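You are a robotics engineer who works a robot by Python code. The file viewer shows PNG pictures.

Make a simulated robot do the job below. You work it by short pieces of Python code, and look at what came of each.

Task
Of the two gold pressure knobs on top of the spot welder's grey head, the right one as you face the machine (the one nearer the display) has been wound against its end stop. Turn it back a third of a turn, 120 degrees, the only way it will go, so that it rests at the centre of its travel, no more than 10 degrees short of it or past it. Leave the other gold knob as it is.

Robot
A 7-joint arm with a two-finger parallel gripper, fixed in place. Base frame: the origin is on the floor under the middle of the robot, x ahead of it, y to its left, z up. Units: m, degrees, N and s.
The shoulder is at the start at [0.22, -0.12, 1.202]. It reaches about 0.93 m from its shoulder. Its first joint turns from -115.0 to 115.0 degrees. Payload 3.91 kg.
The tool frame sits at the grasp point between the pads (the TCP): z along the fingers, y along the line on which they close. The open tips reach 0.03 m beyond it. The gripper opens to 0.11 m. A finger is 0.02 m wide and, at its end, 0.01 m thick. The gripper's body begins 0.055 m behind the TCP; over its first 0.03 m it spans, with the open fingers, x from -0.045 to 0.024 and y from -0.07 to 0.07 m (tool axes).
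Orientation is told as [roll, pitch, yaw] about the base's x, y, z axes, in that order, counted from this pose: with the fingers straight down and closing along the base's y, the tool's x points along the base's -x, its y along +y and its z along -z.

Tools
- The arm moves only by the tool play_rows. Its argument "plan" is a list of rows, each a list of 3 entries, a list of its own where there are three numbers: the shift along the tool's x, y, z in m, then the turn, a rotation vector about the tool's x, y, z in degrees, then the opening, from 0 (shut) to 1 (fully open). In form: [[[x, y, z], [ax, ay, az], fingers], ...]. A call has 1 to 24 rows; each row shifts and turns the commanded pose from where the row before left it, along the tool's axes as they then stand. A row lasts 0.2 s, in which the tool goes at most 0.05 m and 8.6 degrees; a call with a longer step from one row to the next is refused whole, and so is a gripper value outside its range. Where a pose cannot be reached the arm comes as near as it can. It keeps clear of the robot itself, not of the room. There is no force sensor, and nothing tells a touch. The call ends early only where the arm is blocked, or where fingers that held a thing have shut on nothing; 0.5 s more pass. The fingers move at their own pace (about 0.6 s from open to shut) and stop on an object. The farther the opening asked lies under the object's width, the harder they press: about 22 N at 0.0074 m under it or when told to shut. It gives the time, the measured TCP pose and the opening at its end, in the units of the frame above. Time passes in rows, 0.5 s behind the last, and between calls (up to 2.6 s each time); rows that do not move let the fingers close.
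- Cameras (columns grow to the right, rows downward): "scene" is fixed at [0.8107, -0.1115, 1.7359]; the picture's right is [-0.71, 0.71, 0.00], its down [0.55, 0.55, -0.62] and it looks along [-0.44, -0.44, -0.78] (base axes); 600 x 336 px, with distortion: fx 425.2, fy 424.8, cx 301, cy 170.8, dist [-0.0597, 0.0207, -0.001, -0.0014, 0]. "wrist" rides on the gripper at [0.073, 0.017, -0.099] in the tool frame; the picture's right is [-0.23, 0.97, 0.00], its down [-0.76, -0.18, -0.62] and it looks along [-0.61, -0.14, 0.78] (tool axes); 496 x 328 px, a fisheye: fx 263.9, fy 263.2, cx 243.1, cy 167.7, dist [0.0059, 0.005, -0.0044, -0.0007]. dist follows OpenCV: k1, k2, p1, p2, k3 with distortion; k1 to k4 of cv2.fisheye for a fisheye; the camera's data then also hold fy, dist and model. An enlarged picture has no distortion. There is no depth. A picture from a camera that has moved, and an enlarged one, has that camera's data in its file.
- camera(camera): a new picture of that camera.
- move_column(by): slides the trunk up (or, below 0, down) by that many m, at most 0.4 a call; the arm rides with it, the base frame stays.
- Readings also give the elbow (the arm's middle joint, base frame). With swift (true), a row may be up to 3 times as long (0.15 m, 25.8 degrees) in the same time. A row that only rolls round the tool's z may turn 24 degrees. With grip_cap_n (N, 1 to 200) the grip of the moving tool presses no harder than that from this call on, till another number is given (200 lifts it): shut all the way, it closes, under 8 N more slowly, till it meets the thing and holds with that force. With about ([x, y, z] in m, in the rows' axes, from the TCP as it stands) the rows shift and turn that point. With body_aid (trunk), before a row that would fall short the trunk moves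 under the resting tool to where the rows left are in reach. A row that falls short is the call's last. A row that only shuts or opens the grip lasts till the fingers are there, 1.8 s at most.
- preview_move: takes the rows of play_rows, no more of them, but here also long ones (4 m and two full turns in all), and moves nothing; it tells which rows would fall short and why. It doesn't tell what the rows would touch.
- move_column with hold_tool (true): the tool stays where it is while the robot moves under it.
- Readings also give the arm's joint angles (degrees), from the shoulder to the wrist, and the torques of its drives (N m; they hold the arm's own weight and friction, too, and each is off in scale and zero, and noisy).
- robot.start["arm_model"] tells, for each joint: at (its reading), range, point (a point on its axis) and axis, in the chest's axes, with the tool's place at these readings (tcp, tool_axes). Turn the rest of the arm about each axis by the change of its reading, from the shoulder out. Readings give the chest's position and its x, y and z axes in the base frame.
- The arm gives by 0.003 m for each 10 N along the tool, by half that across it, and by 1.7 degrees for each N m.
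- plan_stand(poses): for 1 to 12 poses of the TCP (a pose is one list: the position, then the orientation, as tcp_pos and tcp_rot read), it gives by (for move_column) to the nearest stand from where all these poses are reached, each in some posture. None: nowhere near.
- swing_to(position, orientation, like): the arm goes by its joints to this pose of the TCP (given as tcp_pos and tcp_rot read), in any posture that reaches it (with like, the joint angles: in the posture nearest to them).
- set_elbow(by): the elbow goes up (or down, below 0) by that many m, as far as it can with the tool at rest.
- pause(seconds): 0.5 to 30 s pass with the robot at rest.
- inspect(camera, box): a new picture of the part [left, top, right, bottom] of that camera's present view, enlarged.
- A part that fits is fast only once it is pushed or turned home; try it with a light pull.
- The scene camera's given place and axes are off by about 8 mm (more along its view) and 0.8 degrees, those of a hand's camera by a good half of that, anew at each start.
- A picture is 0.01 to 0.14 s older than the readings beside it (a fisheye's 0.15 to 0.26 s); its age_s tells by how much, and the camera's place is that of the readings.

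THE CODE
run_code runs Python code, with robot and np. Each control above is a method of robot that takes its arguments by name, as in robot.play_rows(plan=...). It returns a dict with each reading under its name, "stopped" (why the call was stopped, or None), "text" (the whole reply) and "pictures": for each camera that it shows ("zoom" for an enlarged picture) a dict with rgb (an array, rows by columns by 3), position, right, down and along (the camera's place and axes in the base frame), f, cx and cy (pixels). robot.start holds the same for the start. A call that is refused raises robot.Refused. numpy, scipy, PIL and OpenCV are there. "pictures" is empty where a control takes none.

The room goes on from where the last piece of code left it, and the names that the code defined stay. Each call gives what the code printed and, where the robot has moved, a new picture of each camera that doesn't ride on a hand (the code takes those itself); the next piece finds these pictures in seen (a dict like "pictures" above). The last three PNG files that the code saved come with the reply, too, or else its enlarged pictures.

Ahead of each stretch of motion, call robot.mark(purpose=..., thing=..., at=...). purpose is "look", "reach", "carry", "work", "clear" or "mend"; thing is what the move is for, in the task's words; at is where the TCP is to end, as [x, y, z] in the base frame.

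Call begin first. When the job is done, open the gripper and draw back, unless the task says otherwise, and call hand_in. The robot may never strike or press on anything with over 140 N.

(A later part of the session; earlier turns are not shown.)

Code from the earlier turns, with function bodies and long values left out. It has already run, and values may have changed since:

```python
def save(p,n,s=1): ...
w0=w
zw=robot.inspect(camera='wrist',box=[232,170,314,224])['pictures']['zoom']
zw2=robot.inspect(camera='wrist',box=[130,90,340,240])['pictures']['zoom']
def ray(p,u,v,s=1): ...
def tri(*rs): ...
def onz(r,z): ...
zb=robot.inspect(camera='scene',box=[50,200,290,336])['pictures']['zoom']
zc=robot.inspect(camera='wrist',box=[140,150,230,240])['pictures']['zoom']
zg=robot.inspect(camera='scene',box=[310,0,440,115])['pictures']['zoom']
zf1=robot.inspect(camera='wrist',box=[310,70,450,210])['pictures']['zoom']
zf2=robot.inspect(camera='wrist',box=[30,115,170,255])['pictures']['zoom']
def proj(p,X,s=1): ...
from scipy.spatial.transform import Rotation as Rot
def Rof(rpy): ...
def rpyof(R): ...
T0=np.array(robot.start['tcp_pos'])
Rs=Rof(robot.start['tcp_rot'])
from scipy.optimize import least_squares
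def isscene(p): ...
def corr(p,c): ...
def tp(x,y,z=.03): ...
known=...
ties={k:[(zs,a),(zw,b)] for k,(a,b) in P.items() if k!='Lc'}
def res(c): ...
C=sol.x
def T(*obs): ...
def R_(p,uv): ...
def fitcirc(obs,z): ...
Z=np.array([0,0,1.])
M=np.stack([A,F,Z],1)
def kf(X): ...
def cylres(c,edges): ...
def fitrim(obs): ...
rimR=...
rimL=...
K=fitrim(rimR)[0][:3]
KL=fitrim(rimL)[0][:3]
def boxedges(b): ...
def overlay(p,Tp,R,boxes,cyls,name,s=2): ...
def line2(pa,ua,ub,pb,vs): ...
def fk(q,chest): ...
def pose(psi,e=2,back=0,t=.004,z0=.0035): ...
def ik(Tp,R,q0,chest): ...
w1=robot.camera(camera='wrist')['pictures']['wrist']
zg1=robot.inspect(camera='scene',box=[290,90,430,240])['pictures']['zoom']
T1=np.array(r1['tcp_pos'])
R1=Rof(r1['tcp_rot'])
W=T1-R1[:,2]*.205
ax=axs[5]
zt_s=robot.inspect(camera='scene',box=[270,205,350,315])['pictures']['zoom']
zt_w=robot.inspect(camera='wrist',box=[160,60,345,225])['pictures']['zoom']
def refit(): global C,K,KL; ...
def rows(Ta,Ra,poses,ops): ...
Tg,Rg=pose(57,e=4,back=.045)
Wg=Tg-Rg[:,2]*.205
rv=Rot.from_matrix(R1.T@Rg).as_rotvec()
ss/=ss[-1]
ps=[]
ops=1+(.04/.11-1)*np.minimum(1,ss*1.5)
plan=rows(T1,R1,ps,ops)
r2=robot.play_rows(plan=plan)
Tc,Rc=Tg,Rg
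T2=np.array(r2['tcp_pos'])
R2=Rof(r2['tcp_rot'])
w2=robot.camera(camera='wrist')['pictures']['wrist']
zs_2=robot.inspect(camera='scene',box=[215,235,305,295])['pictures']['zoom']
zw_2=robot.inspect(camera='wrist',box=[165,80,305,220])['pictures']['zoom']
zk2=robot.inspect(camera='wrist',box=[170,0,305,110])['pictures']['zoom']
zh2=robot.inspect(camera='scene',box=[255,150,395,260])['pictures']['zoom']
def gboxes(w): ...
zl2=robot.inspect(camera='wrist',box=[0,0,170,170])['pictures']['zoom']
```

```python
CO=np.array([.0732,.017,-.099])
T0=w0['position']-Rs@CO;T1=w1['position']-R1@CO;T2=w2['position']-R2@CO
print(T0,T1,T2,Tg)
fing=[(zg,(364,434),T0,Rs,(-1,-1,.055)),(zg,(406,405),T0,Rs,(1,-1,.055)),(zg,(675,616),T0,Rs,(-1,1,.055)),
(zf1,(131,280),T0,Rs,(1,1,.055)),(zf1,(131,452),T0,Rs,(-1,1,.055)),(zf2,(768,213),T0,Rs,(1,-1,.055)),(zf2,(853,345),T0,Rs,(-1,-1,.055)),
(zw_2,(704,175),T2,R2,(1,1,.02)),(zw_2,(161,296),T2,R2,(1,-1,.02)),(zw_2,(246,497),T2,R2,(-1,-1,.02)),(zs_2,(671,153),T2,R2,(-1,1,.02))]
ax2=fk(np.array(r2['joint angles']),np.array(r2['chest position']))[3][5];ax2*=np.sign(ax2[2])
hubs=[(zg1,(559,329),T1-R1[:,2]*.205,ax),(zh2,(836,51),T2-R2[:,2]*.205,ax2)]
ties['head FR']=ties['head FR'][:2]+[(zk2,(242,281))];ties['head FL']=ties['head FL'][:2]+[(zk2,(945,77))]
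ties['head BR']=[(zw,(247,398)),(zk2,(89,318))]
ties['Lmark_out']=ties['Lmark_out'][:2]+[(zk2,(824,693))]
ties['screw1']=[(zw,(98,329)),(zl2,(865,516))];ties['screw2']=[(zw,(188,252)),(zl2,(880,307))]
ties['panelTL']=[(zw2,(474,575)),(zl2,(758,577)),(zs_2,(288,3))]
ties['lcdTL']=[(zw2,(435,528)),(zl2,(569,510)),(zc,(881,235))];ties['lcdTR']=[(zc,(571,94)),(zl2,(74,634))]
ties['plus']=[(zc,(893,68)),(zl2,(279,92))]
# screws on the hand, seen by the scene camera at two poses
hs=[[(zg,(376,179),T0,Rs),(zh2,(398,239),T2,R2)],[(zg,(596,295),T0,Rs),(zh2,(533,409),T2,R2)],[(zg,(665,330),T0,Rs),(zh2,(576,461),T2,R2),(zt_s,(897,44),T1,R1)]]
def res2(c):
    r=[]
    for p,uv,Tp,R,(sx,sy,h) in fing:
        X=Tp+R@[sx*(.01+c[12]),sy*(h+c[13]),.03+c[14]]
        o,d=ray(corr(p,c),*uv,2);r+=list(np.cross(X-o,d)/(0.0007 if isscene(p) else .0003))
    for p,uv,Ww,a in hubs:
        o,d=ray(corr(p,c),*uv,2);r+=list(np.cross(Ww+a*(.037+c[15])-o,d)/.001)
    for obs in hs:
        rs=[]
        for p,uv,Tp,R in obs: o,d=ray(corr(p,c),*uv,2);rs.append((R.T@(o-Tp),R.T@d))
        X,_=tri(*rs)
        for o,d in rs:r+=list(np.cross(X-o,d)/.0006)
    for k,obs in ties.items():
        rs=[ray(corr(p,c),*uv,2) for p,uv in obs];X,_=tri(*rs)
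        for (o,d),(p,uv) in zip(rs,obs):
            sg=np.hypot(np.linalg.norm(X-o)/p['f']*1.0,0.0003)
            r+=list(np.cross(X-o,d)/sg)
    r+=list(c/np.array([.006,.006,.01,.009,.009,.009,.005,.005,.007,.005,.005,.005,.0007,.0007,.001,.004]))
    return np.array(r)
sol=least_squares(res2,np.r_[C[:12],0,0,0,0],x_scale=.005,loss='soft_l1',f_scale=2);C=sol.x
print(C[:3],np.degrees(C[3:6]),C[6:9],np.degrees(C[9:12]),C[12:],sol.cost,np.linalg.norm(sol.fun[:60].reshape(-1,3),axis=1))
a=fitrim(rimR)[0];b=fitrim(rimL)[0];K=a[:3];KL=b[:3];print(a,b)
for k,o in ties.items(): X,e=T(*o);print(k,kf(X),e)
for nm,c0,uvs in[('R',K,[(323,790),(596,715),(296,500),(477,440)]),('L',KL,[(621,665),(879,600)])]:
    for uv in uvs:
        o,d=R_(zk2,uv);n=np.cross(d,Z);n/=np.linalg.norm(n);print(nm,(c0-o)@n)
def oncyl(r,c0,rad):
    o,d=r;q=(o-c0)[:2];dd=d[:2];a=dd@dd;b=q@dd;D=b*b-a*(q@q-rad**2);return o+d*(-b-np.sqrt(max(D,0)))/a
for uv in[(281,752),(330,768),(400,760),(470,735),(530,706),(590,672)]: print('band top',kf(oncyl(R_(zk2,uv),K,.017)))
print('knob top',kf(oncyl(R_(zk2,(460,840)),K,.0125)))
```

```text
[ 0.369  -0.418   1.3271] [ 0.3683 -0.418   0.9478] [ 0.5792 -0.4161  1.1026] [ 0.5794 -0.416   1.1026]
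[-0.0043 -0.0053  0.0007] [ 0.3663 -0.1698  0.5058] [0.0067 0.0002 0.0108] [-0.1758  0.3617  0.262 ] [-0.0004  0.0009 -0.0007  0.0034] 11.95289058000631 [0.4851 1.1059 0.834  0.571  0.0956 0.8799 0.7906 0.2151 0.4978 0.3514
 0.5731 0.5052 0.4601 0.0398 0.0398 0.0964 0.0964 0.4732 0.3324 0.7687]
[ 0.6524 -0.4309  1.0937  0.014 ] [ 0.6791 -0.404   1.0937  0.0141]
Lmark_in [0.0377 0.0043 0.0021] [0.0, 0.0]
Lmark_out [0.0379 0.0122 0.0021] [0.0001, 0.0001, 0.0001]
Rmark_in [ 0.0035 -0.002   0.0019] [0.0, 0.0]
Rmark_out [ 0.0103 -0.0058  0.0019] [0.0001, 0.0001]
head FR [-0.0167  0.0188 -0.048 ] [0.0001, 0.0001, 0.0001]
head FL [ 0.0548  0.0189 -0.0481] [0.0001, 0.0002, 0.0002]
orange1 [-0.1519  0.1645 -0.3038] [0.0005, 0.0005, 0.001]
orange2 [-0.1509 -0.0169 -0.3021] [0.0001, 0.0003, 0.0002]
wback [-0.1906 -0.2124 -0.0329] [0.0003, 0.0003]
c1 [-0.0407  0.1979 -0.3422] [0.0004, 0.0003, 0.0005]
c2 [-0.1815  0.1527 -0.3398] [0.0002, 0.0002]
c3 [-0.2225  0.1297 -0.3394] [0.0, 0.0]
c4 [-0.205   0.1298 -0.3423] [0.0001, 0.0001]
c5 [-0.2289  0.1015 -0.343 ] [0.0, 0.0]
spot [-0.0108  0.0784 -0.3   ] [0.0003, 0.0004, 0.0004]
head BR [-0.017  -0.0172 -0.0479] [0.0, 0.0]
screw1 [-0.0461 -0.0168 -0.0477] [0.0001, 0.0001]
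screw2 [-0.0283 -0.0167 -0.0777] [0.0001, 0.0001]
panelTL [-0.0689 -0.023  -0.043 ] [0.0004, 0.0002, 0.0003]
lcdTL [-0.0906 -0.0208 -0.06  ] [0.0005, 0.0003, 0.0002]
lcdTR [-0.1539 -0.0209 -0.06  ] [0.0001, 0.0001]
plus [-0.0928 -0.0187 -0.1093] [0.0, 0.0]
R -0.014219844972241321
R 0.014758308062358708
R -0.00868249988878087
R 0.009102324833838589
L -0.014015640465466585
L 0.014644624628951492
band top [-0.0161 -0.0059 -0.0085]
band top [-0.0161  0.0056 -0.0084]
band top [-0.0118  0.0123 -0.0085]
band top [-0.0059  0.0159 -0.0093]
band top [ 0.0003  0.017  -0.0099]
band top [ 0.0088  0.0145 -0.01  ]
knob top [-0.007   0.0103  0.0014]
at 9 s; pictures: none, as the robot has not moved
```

```python
K=K+np.array([0,.0002,0])*np.sign(-np.cross(R_(zk2,(460,750))[1],Z)[1])
def GP(psi,back=0): return pose(psi,e=3,back=back,t=.005,z0=.0038)
def go(ps,ops,**kw):
    global Tc,Rc
    r=robot.play_rows(plan=rows(Tc,Rc,ps,ops),**kw);Tc,Rc=ps[-1];print(r['stopped'],r['text']);return r
OPEN=.036/.11;SHUT=.19
def look():
    a=robot.inspect(camera='scene',box=[218,248,278,292])['pictures']['zoom'];save(a,'z1.png',2)
    b=robot.inspect(camera='wrist',box=[165,50,325,190])['pictures']['zoom'];save(b,'z2.png',2)
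    print('tcp err by camera',b['position']-Rc@CO-Tc);return a,b
ps=[pose(55.5,3.7,.041,.005,.0038),pose(53,3.3,.03,.005,.0038),GP(51.3,.018),GP(51,.009),GP(51,.003),GP(51)]
robot.mark(purpose='reach',thing='right gold pressure knob',at=[float(v) for v in ps[-1][0]])
r3=go(ps,[OPEN]*6);a3,b3=look()
```

```text
None clock: 10.6
tcp_pos: [0.6266, -0.4287, 1.0999]
tcp_rot: [-1.1, -87.0, -5.2]
width: 0.036
joint angles: [48.8, -2.4, -5.6, 114.7, 105.2, 50.5, -116.8]
joint torques: [0.23, -8.58, -0.39, -8.87, 0.65, 0.33, 0.04]
elbow: [0.232, -0.1386, 1.2055]
joints allow a turn about the tool's z of: [290.0, -50.0]
trunk travel left (down, up): [-0.397, 0.593]
chest position: [0.22, -0.0014, 0.8226]
chest axes: [[1.0, 0.0, -0.0006], [0.0, 1.0, 0.0008], [0.0006, -0.0008, 1.0]]
tcp err by camera [-0.0007  0.0001  0.0009]
at 11 s; pictures: scene, z1.png, z2.png
```

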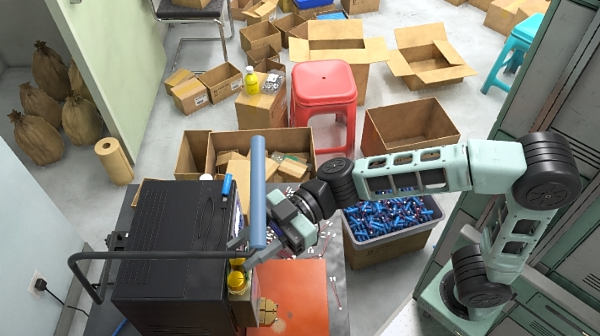

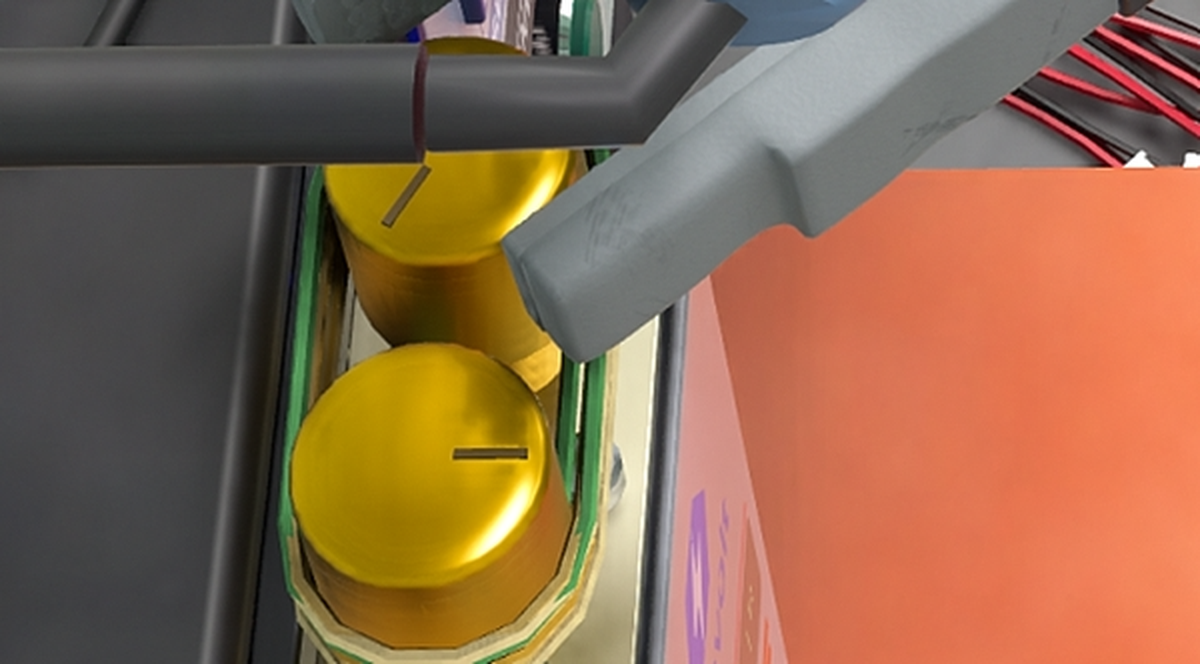

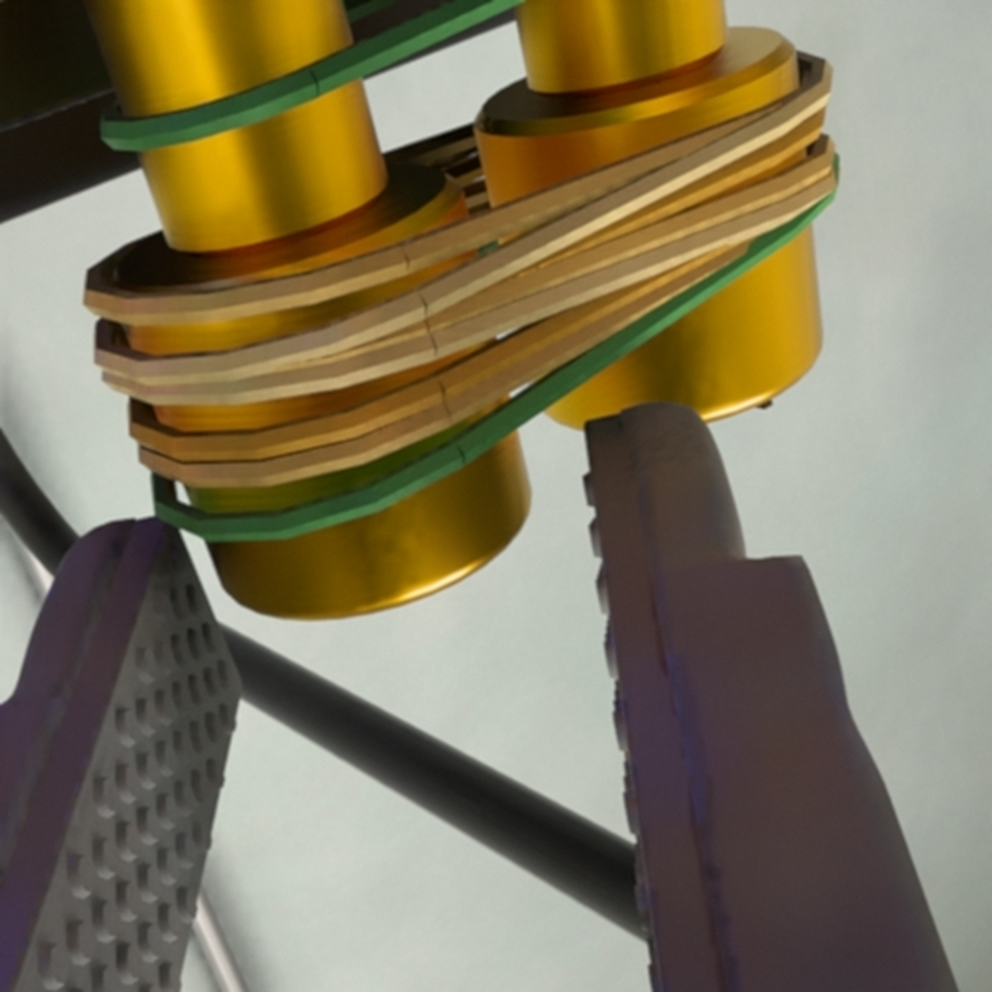

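```python
def mark_angle(p,ui,uo):
    i=kf(onz(R_(p,ui),K[2]+.002));o=kf(onz(R_(p,uo),K[2]+.002));return np.degrees(np.arctan2(*(o-i)[1::-1])),np.degrees(np.arctan2(o[1],o[0]))
print('R',mark_angle(a3,(427,169),(386,225)),'L',mark_angle(a3,(454,454),(528,453)))
T3=b3['position']-Rc@CO
for uv in[(210,555),(524,460),(163,225),(383,165)]:
    o,d=R_(b3,uv);n=np.cross(d,Z);n/=np.linalg.norm(n);print((K-o)@n)
o1,d1=R_(a3,(502,241));o2,d2=R_(b3,(584,425))
X,e=tri((o1+Rc[:,0]*.0192,d1),(o2,d2));print('lower corner of left finger from knob, tool axes',Rc.T@(X-K),e)
print('knob in tool',Rc.T@(K-T3))
```

```text
R (np.float64(-30.07775149260361), np.float64(-30.11303699445452)) L (np.float64(90.31497122822775), np.float64(17.810529362505815))
-0.015300851208571558
0.013155227799794013
-0.00985148829602208
0.007667029888940997
lower corner of left finger from knob, tool axes [0.0049 0.0193 0.0036] [0.0007, 0.0007]
knob in tool [ 0.0047 -0.0001  0.026 ]
at 11 s; pictures: none, as the robot has not moved
```

```python
prof=np.cumsum([3,5.5,7,7,7,5.5,3.5,1.5])/40
def stroke(p0,p1):
    ps=[GP(p0)]*2+[GP(p0+(p1-p0)*s) for s in prof]
    robot.mark(purpose='work',thing='right gold pressure knob',at=[float(v) for v in ps[-1][0]])
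    return go(ps,[SHUT]*len(ps))
r4=stroke(51,11);a4,b4=look()
save(robot.inspect(camera='scene',box=[200,125,340,265])['pictures']['zoom'],'z3.png',2)
```

```text
None clock: 13.4
tcp_pos: [0.6318, -0.4452, 1.1004]
tcp_rot: [2.4, -87.0, 31.6]
width: 0.0285
joint angles: [55.4, 19.8, -7.9, 86.3, 87.8, 96.5, -106.3]
joint torques: [-0.25, -15.88, 0.3, -6.33, 0.23, 0.77, 0.02]
elbow: [0.3119, -0.2583, 1.1681]
joints allow a turn about the tool's z of: [270.0, -60.0]
trunk travel left (down, up): [-0.397, 0.593]
chest position: [0.2201, -0.0017, 0.8226]
chest axes: [[1.0, 0.0, -0.0008], [0.0, 1.0, 0.0012], [0.0008, -0.0012, 1.0]]
tcp err by camera [ 0.0005 -0.0004  0.0003]
at 13 s; pictures: scene, z1.png, z2.png, z3.png
```

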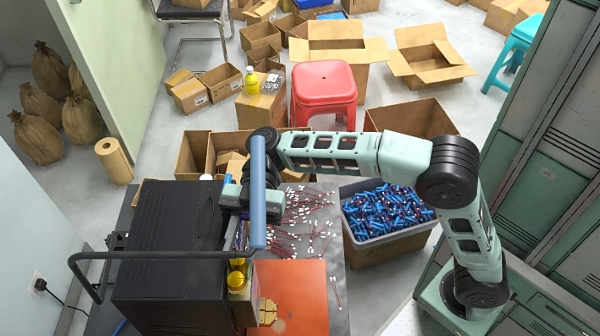

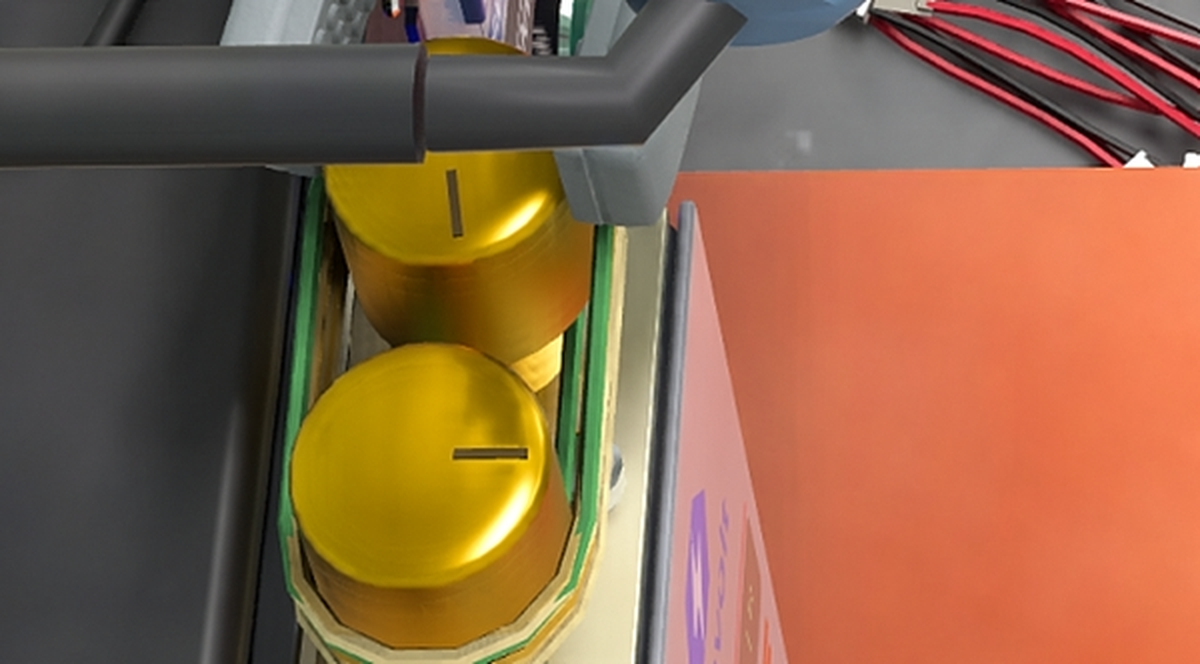

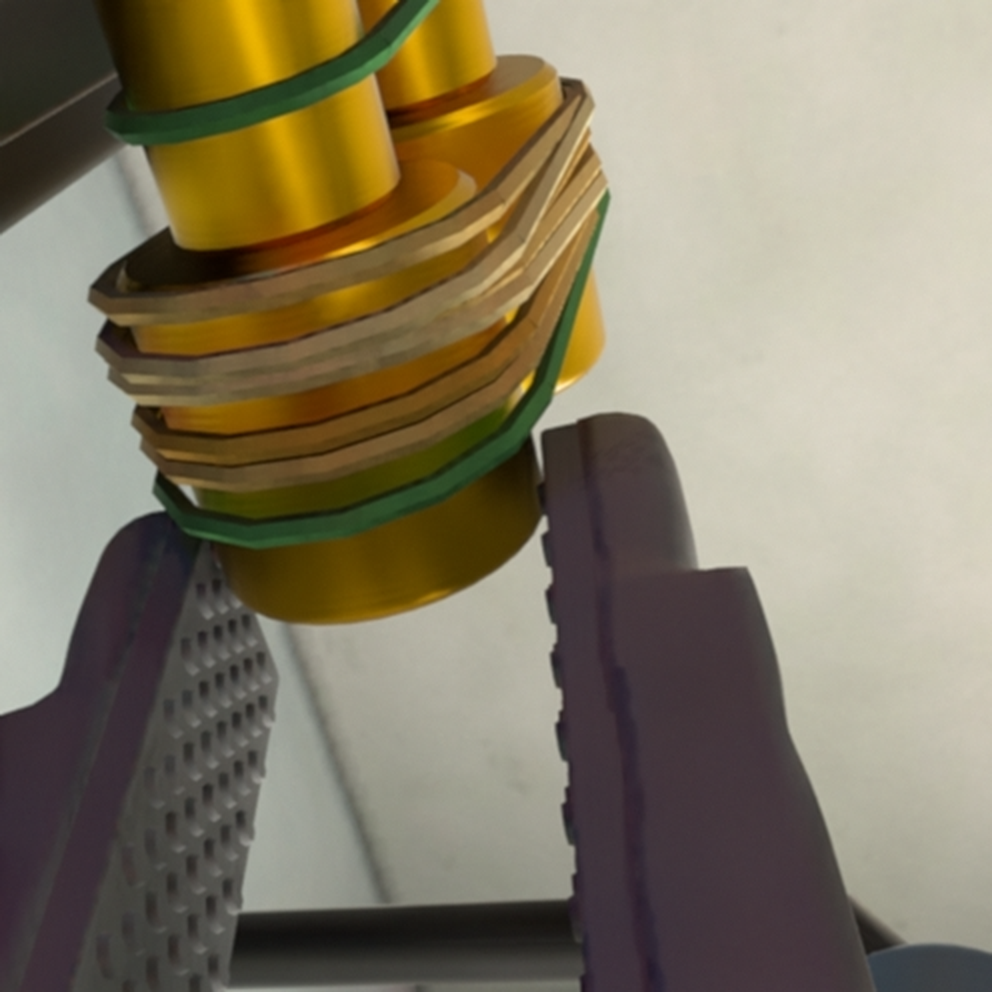

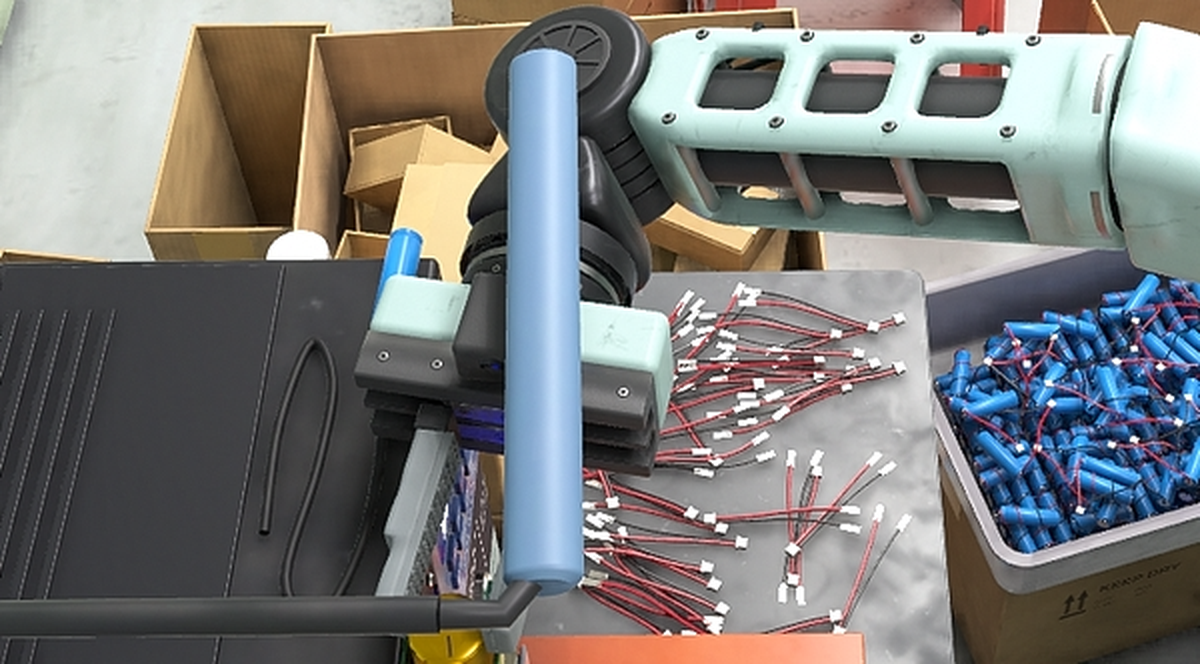

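```python
print('R after 1',mark_angle(a4,(451,170),(458,237)))
def back(p0,p1):
    ps=[GP(p0)]+[GP(p0+(p1-p0)*s) for s in prof]
    robot.mark(purpose='reach',thing='right gold pressure knob',at=[float(v) for v in ps[-1][0]])
    return go(ps,[OPEN]*len(ps))
r5=back(11,51)
a5=robot.inspect(camera='scene',box=[218,248,278,292])['pictures']['zoom'];save(a5,'z3.png',2)
if r5['stopped'] is None:
    r6=stroke(51,11);a6,b6=look()
```

```text
R after 1 (np.float64(10.385141605139058), np.float64(10.507821869443973))
None clock: 16.3
tcp_pos: [0.6268, -0.4278, 1.0995]
tcp_rot: [-1.3, -87.1, -4.8]
width: 0.0363
joint angles: [47.7, -2.3, -6.7, 114.8, 105.4, 50.6, -117.1]
joint torques: [0.22, -9.3, -0.24, -8.39, 0.75, 0.34, -0.03]
elbow: [0.2326, -0.1396, 1.2011]
joints allow a turn about the tool's z of: [280.0, -50.0]
trunk travel left (down, up): [-0.397, 0.593]
chest position: [0.22, -0.0013, 0.8226]
chest axes: [[1.0, 0.0, -0.0006], [0.0, 1.0, 0.0008], [0.0006, -0.0008, 1.0]]
None clock: 19.3
tcp_pos: [0.6314, -0.4455, 1.1007]
tcp_rot: [3.2, -86.9, 30.7]
width: 0.0283
joint angles: [54.6, 19.8, -9.0, 86.4, 88.1, 96.6, -106.3]
joint torques: [0.08, -15.93, 0.61, -7.51, 0.43, 0.98, -0.23]
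elbow: [0.3087, -0.2579, 1.1678]
joints allow a turn about the tool's z of: [270.0, -60.0]
trunk travel left (down, up): [-0.397, 0.593]
chest position: [0.2201, -0.0016, 0.8226]
chest axes: [[1.0, 0.0, -0.0008], [0.0, 1.0, 0.0012], [0.0008, -0.0012, 1.0]]
tcp err by camera [-0.0015 -0.0008  0.0009]
at 19 s; pictures: scene, z3.png, z1.png, z2.png
```

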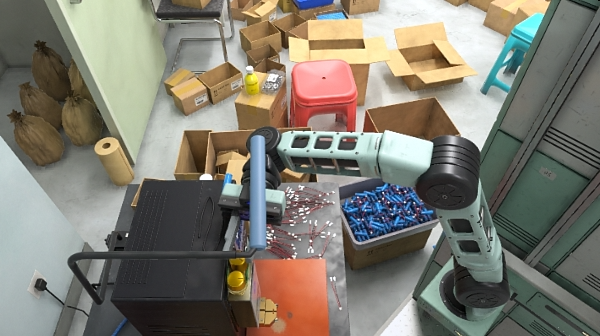

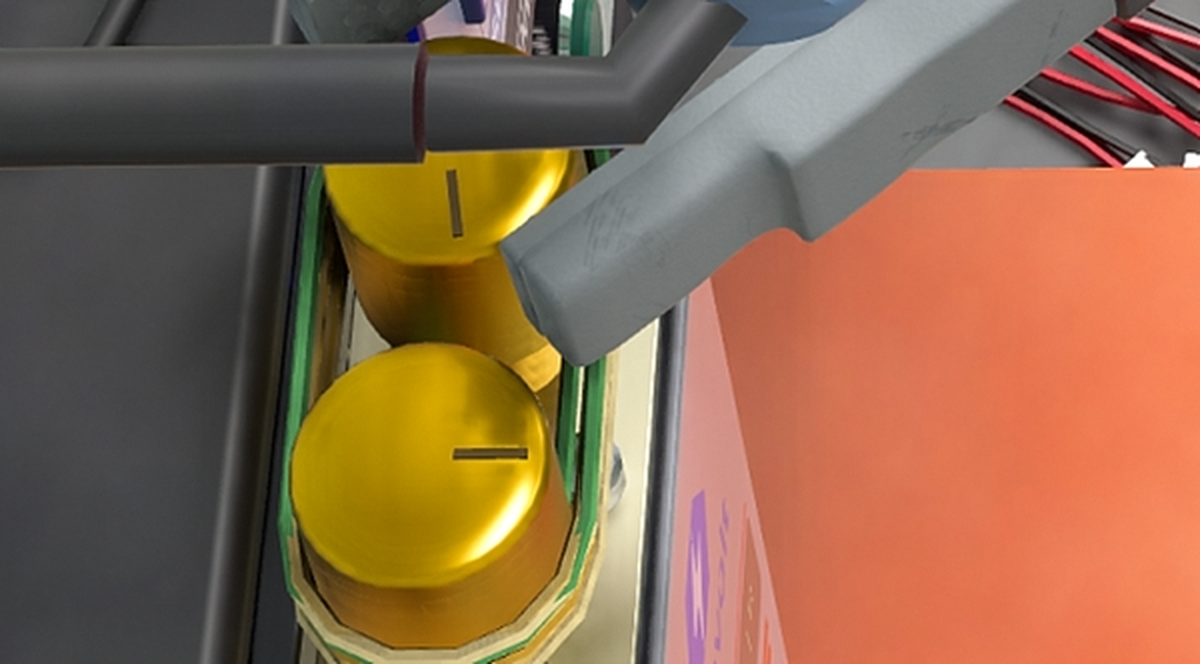

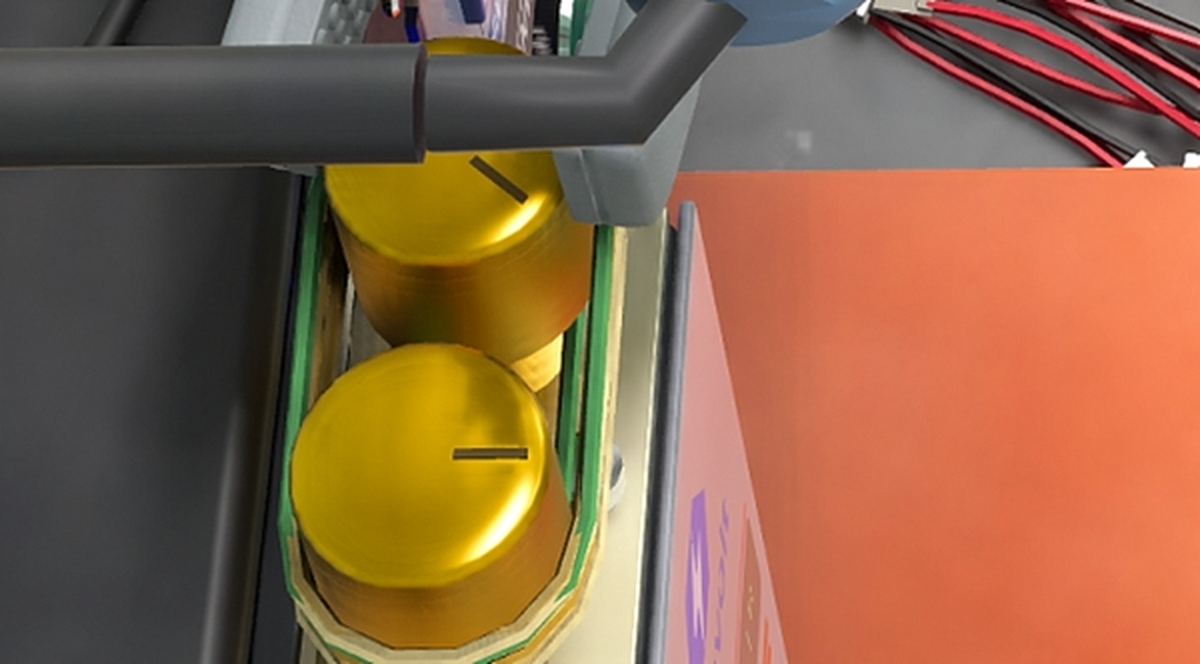

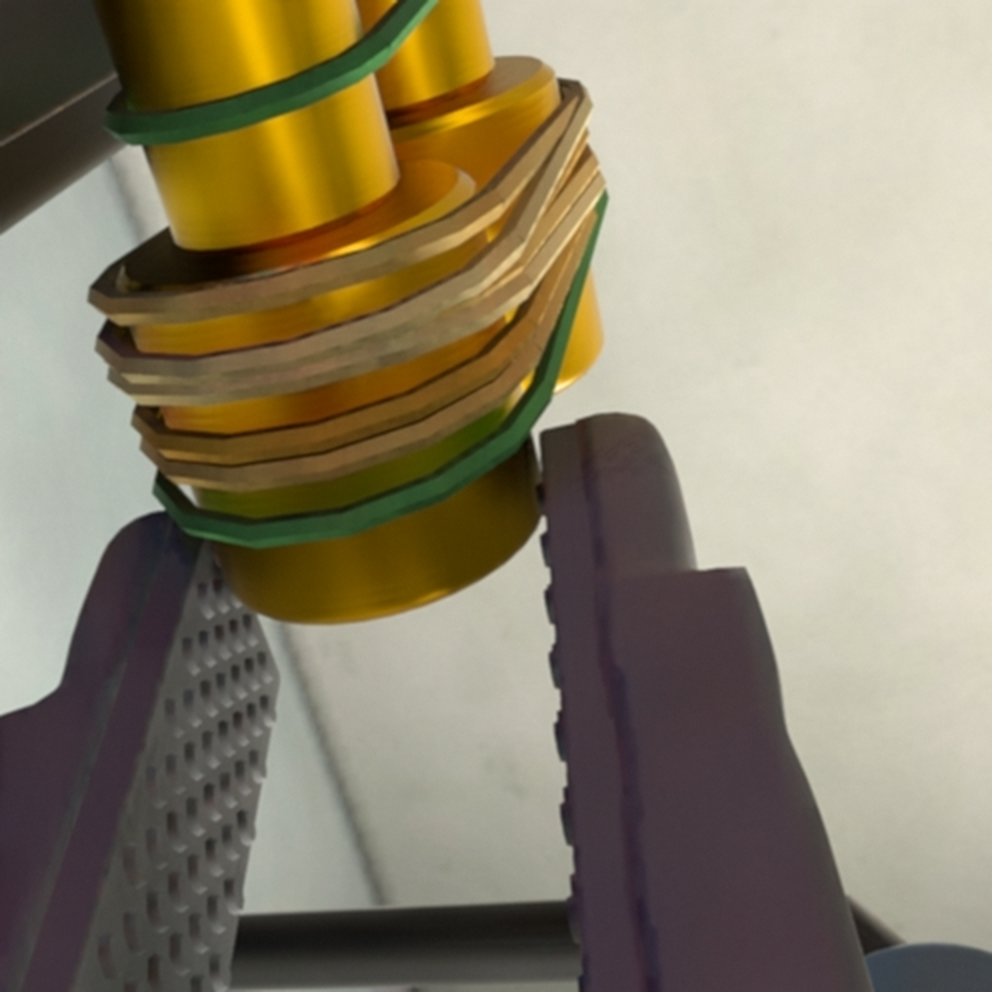

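```python
m=mark_angle(a6,(473,159),(526,200));print('R after 2',m)
rem=90-np.mean(m);print('remaining',rem)
assert 36<rem<42
r7=back(11,51)
if r7['stopped'] is None:
    r8=stroke(51,51-(rem-.5));a8,b8=look()
```

```text
R after 2 (np.float64(51.28557239154588), np.float64(51.87394131293168))
remaining 38.42024314776123
None clock: 21.9
tcp_pos: [0.6271, -0.4267, 1.0995]
tcp_rot: [2.1, -87.1, -8.2]
width: 0.0361
joint angles: [46.6, -2.3, -7.7, 114.7, 105.1, 50.5, -116.7]
joint torques: [-0.18, -9.33, -0.28, -8.41, 0.8, 0.35, -0.03]
elbow: [0.2308, -0.1397, 1.2064]
joints allow a turn about the tool's z of: [280.0, -50.0]
trunk travel left (down, up): [-0.397, 0.593]
chest position: [0.22, -0.0013, 0.8226]
chest axes: [[1.0, 0.0, -0.0006], [0.0, 1.0, 0.0008], [0.0006, -0.0008, 1.0]]
None clock: 24.9
tcp_pos: [0.6308, -0.4457, 1.1004]
tcp_rot: [2.8, -87.3, 28.7]
width: 0.0281
joint angles: [53.4, 18.4, -10.4, 88.7, 89.2, 94.7, -107.1]
joint torques: [-0.47, -14.41, 0.39, -6.61, -0.24, 0.96, -0.17]
elbow: [0.305, -0.2473, 1.1732]
joints allow a turn about the tool's z of: [280.0, -60.0]
trunk travel left (down, up): [-0.397, 0.593]
chest position: [0.2201, -0.0016, 0.8226]
chest axes: [[1.0, 0.0, -0.0007], [0.0, 1.0, 0.0011], [0.0007, -0.0011, 1.0]]
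tcp err by camera [ 0.0001  0.0009 -0.001 ]
at 25 s; pictures: scene, z1.png, z2.png
```

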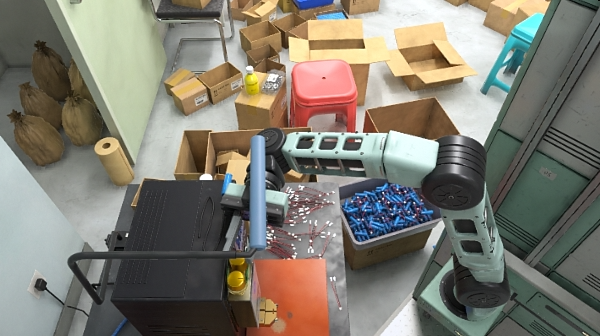

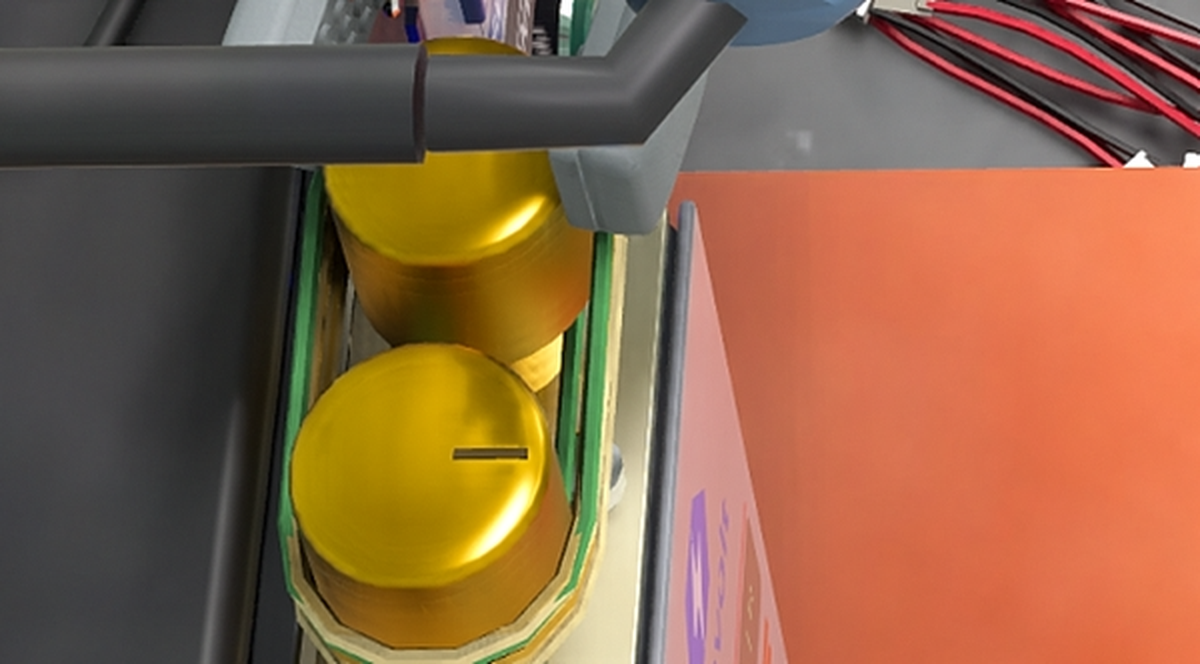

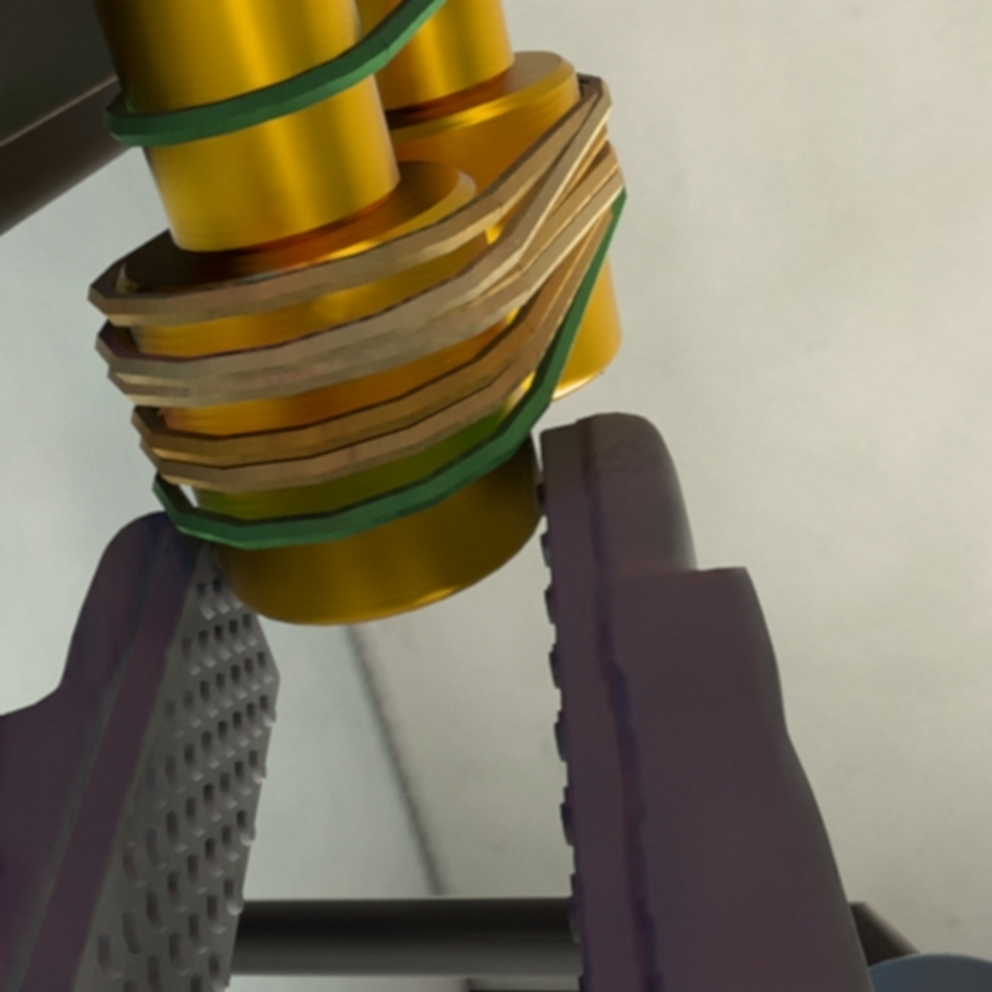

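```python
pe=51-(rem-.5)
ps=[GP(pe),GP(pe+1.5,.007),GP(pe+5.5,.022),GP(25,.042),GP(32.5,.06),GP(40,.075),GP(46.5,.087),GP(51,.096),GP(53,.1)]
ops=[.4,.4,.4,.5,.65,.8,1,1,1]
pv=robot.preview_move(plan=rows(Tc,Rc,ps,ops))['text'];print(pv)
if 'every row is in reach' in pv:
    robot.mark(purpose='clear',thing='right gold pressure knob',at=[float(v) for v in ps[-1][0]])
    r9=go(ps,ops)
    w9=robot.camera(camera='wrist')['pictures']['wrist'];u,v=proj(corr(w9,C),(K+KL)/2)[0]
    b9=robot.inspect(camera='wrist',box=[int(u-42),max(0,int(v-50)),int(u+42),int(v+30)])['pictures']['zoom'];save(b9,'z2.png',2)
    a9=robot.inspect(camera='scene',box=[218,248,278,292])['pictures']['zoom'];save(a9,'z1.png',2)
    save(robot.inspect(camera='scene',box=[180,125,320,265])['pictures']['zoom'],'z3.png',2)
    for nm,c0 in(('R',K),('L',KL)):
        for an in(80,90,100): print(nm,an,proj(corr(b9,C),c0+M@[.012*np.cos(np.radians(an)),.012*np.sin(np.radians(an)),.002],2))
```

```text
every row is in reach
None clock: 27.5
tcp_pos: [0.5271, -0.4136, 1.1028]
tcp_rot: [-2.5, -87.0, -5.4]
width: 0.1101
joint angles: [57.0, -12.7, -9.5, 124.0, 97.9, 58.7, -113.6]
joint torques: [-0.15, -5.13, -0.33, -9.01, 0.76, 0.35, 0.04]
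elbow: [0.1889, -0.0841, 1.2053]
joints allow a turn about the tool's z of: [280.0, -60.0]
trunk travel left (down, up): [-0.397, 0.593]
chest position: [0.2208, -0.0014, 0.8225]
chest axes: [[1.0, -0.0001, -0.0005], [0.0001, 1.0, 0.0007], [0.0005, -0.0007, 1.0]]
R 80 [[428.4625 765.1694]]
R 90 [[409.069  774.6752]]
R 100 [[386.8116 783.876 ]]
L 80 [[778.3092 607.8774]]
L 90 [[761.6844 616.0865]]
L 100 [[741.9714 624.1966]]
at 28 s; pictures: scene, z2.png, z1.png, z3.png
```

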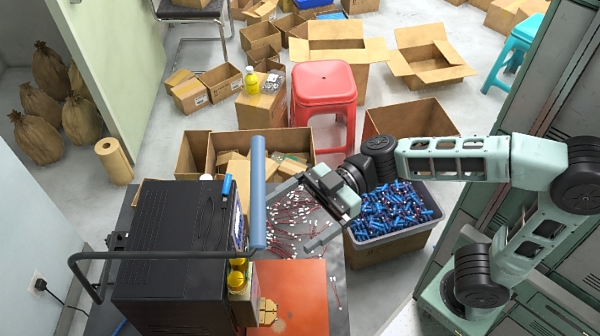

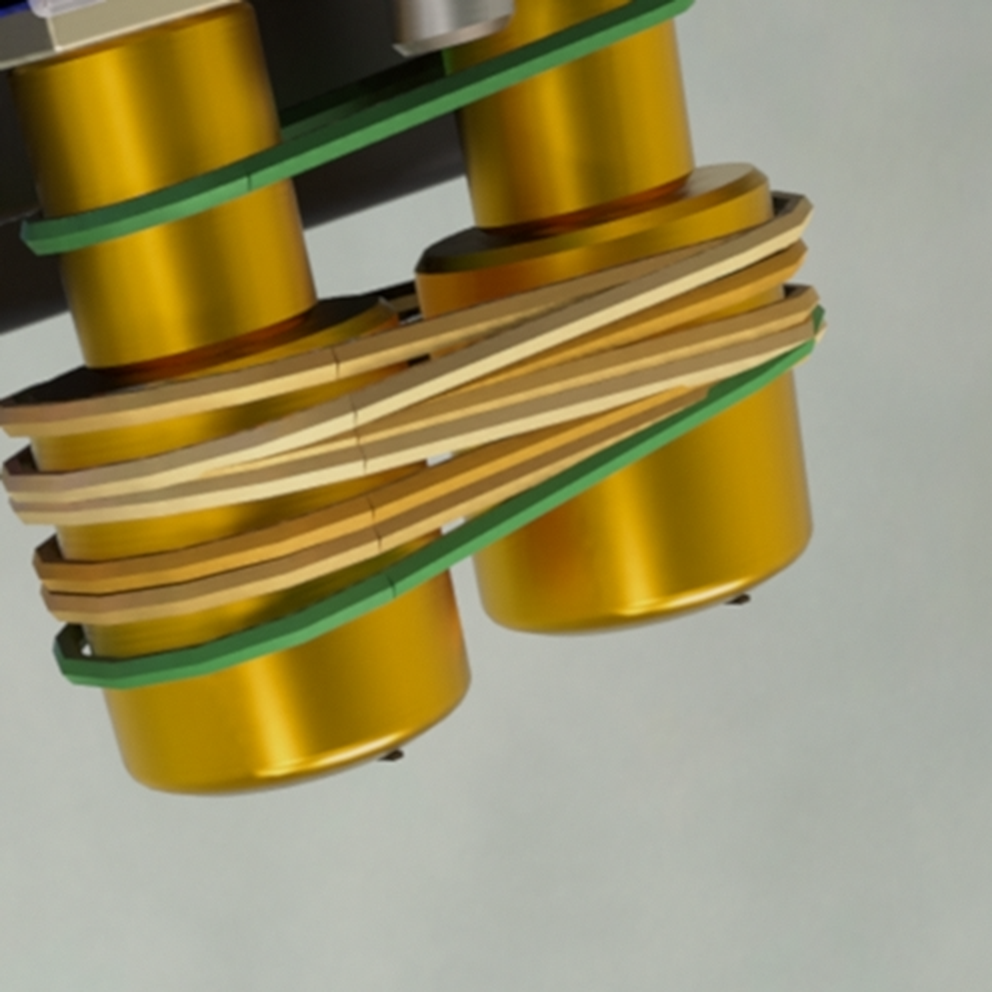

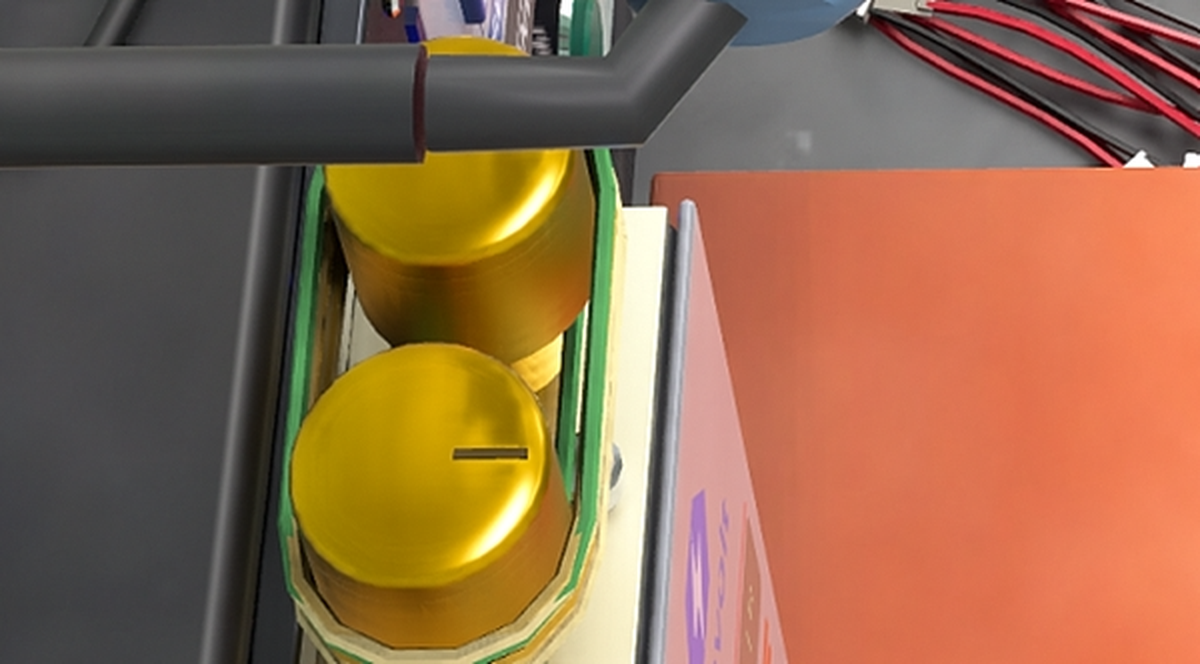

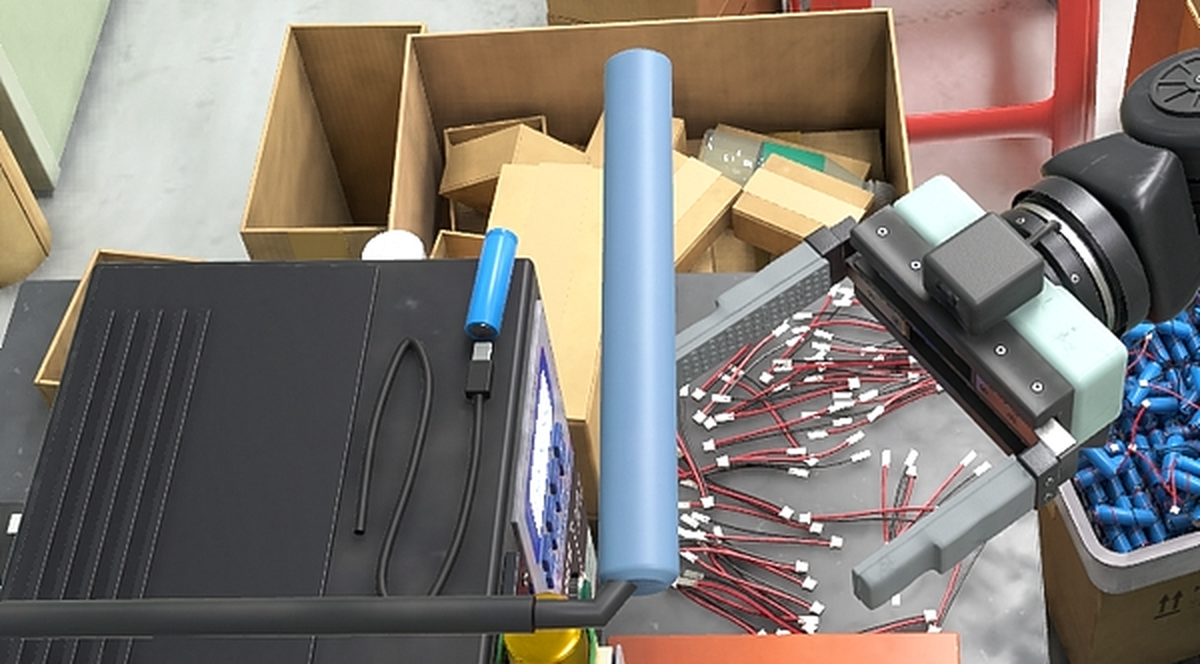

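Request:
hand_in()

```text
Handed in.
```

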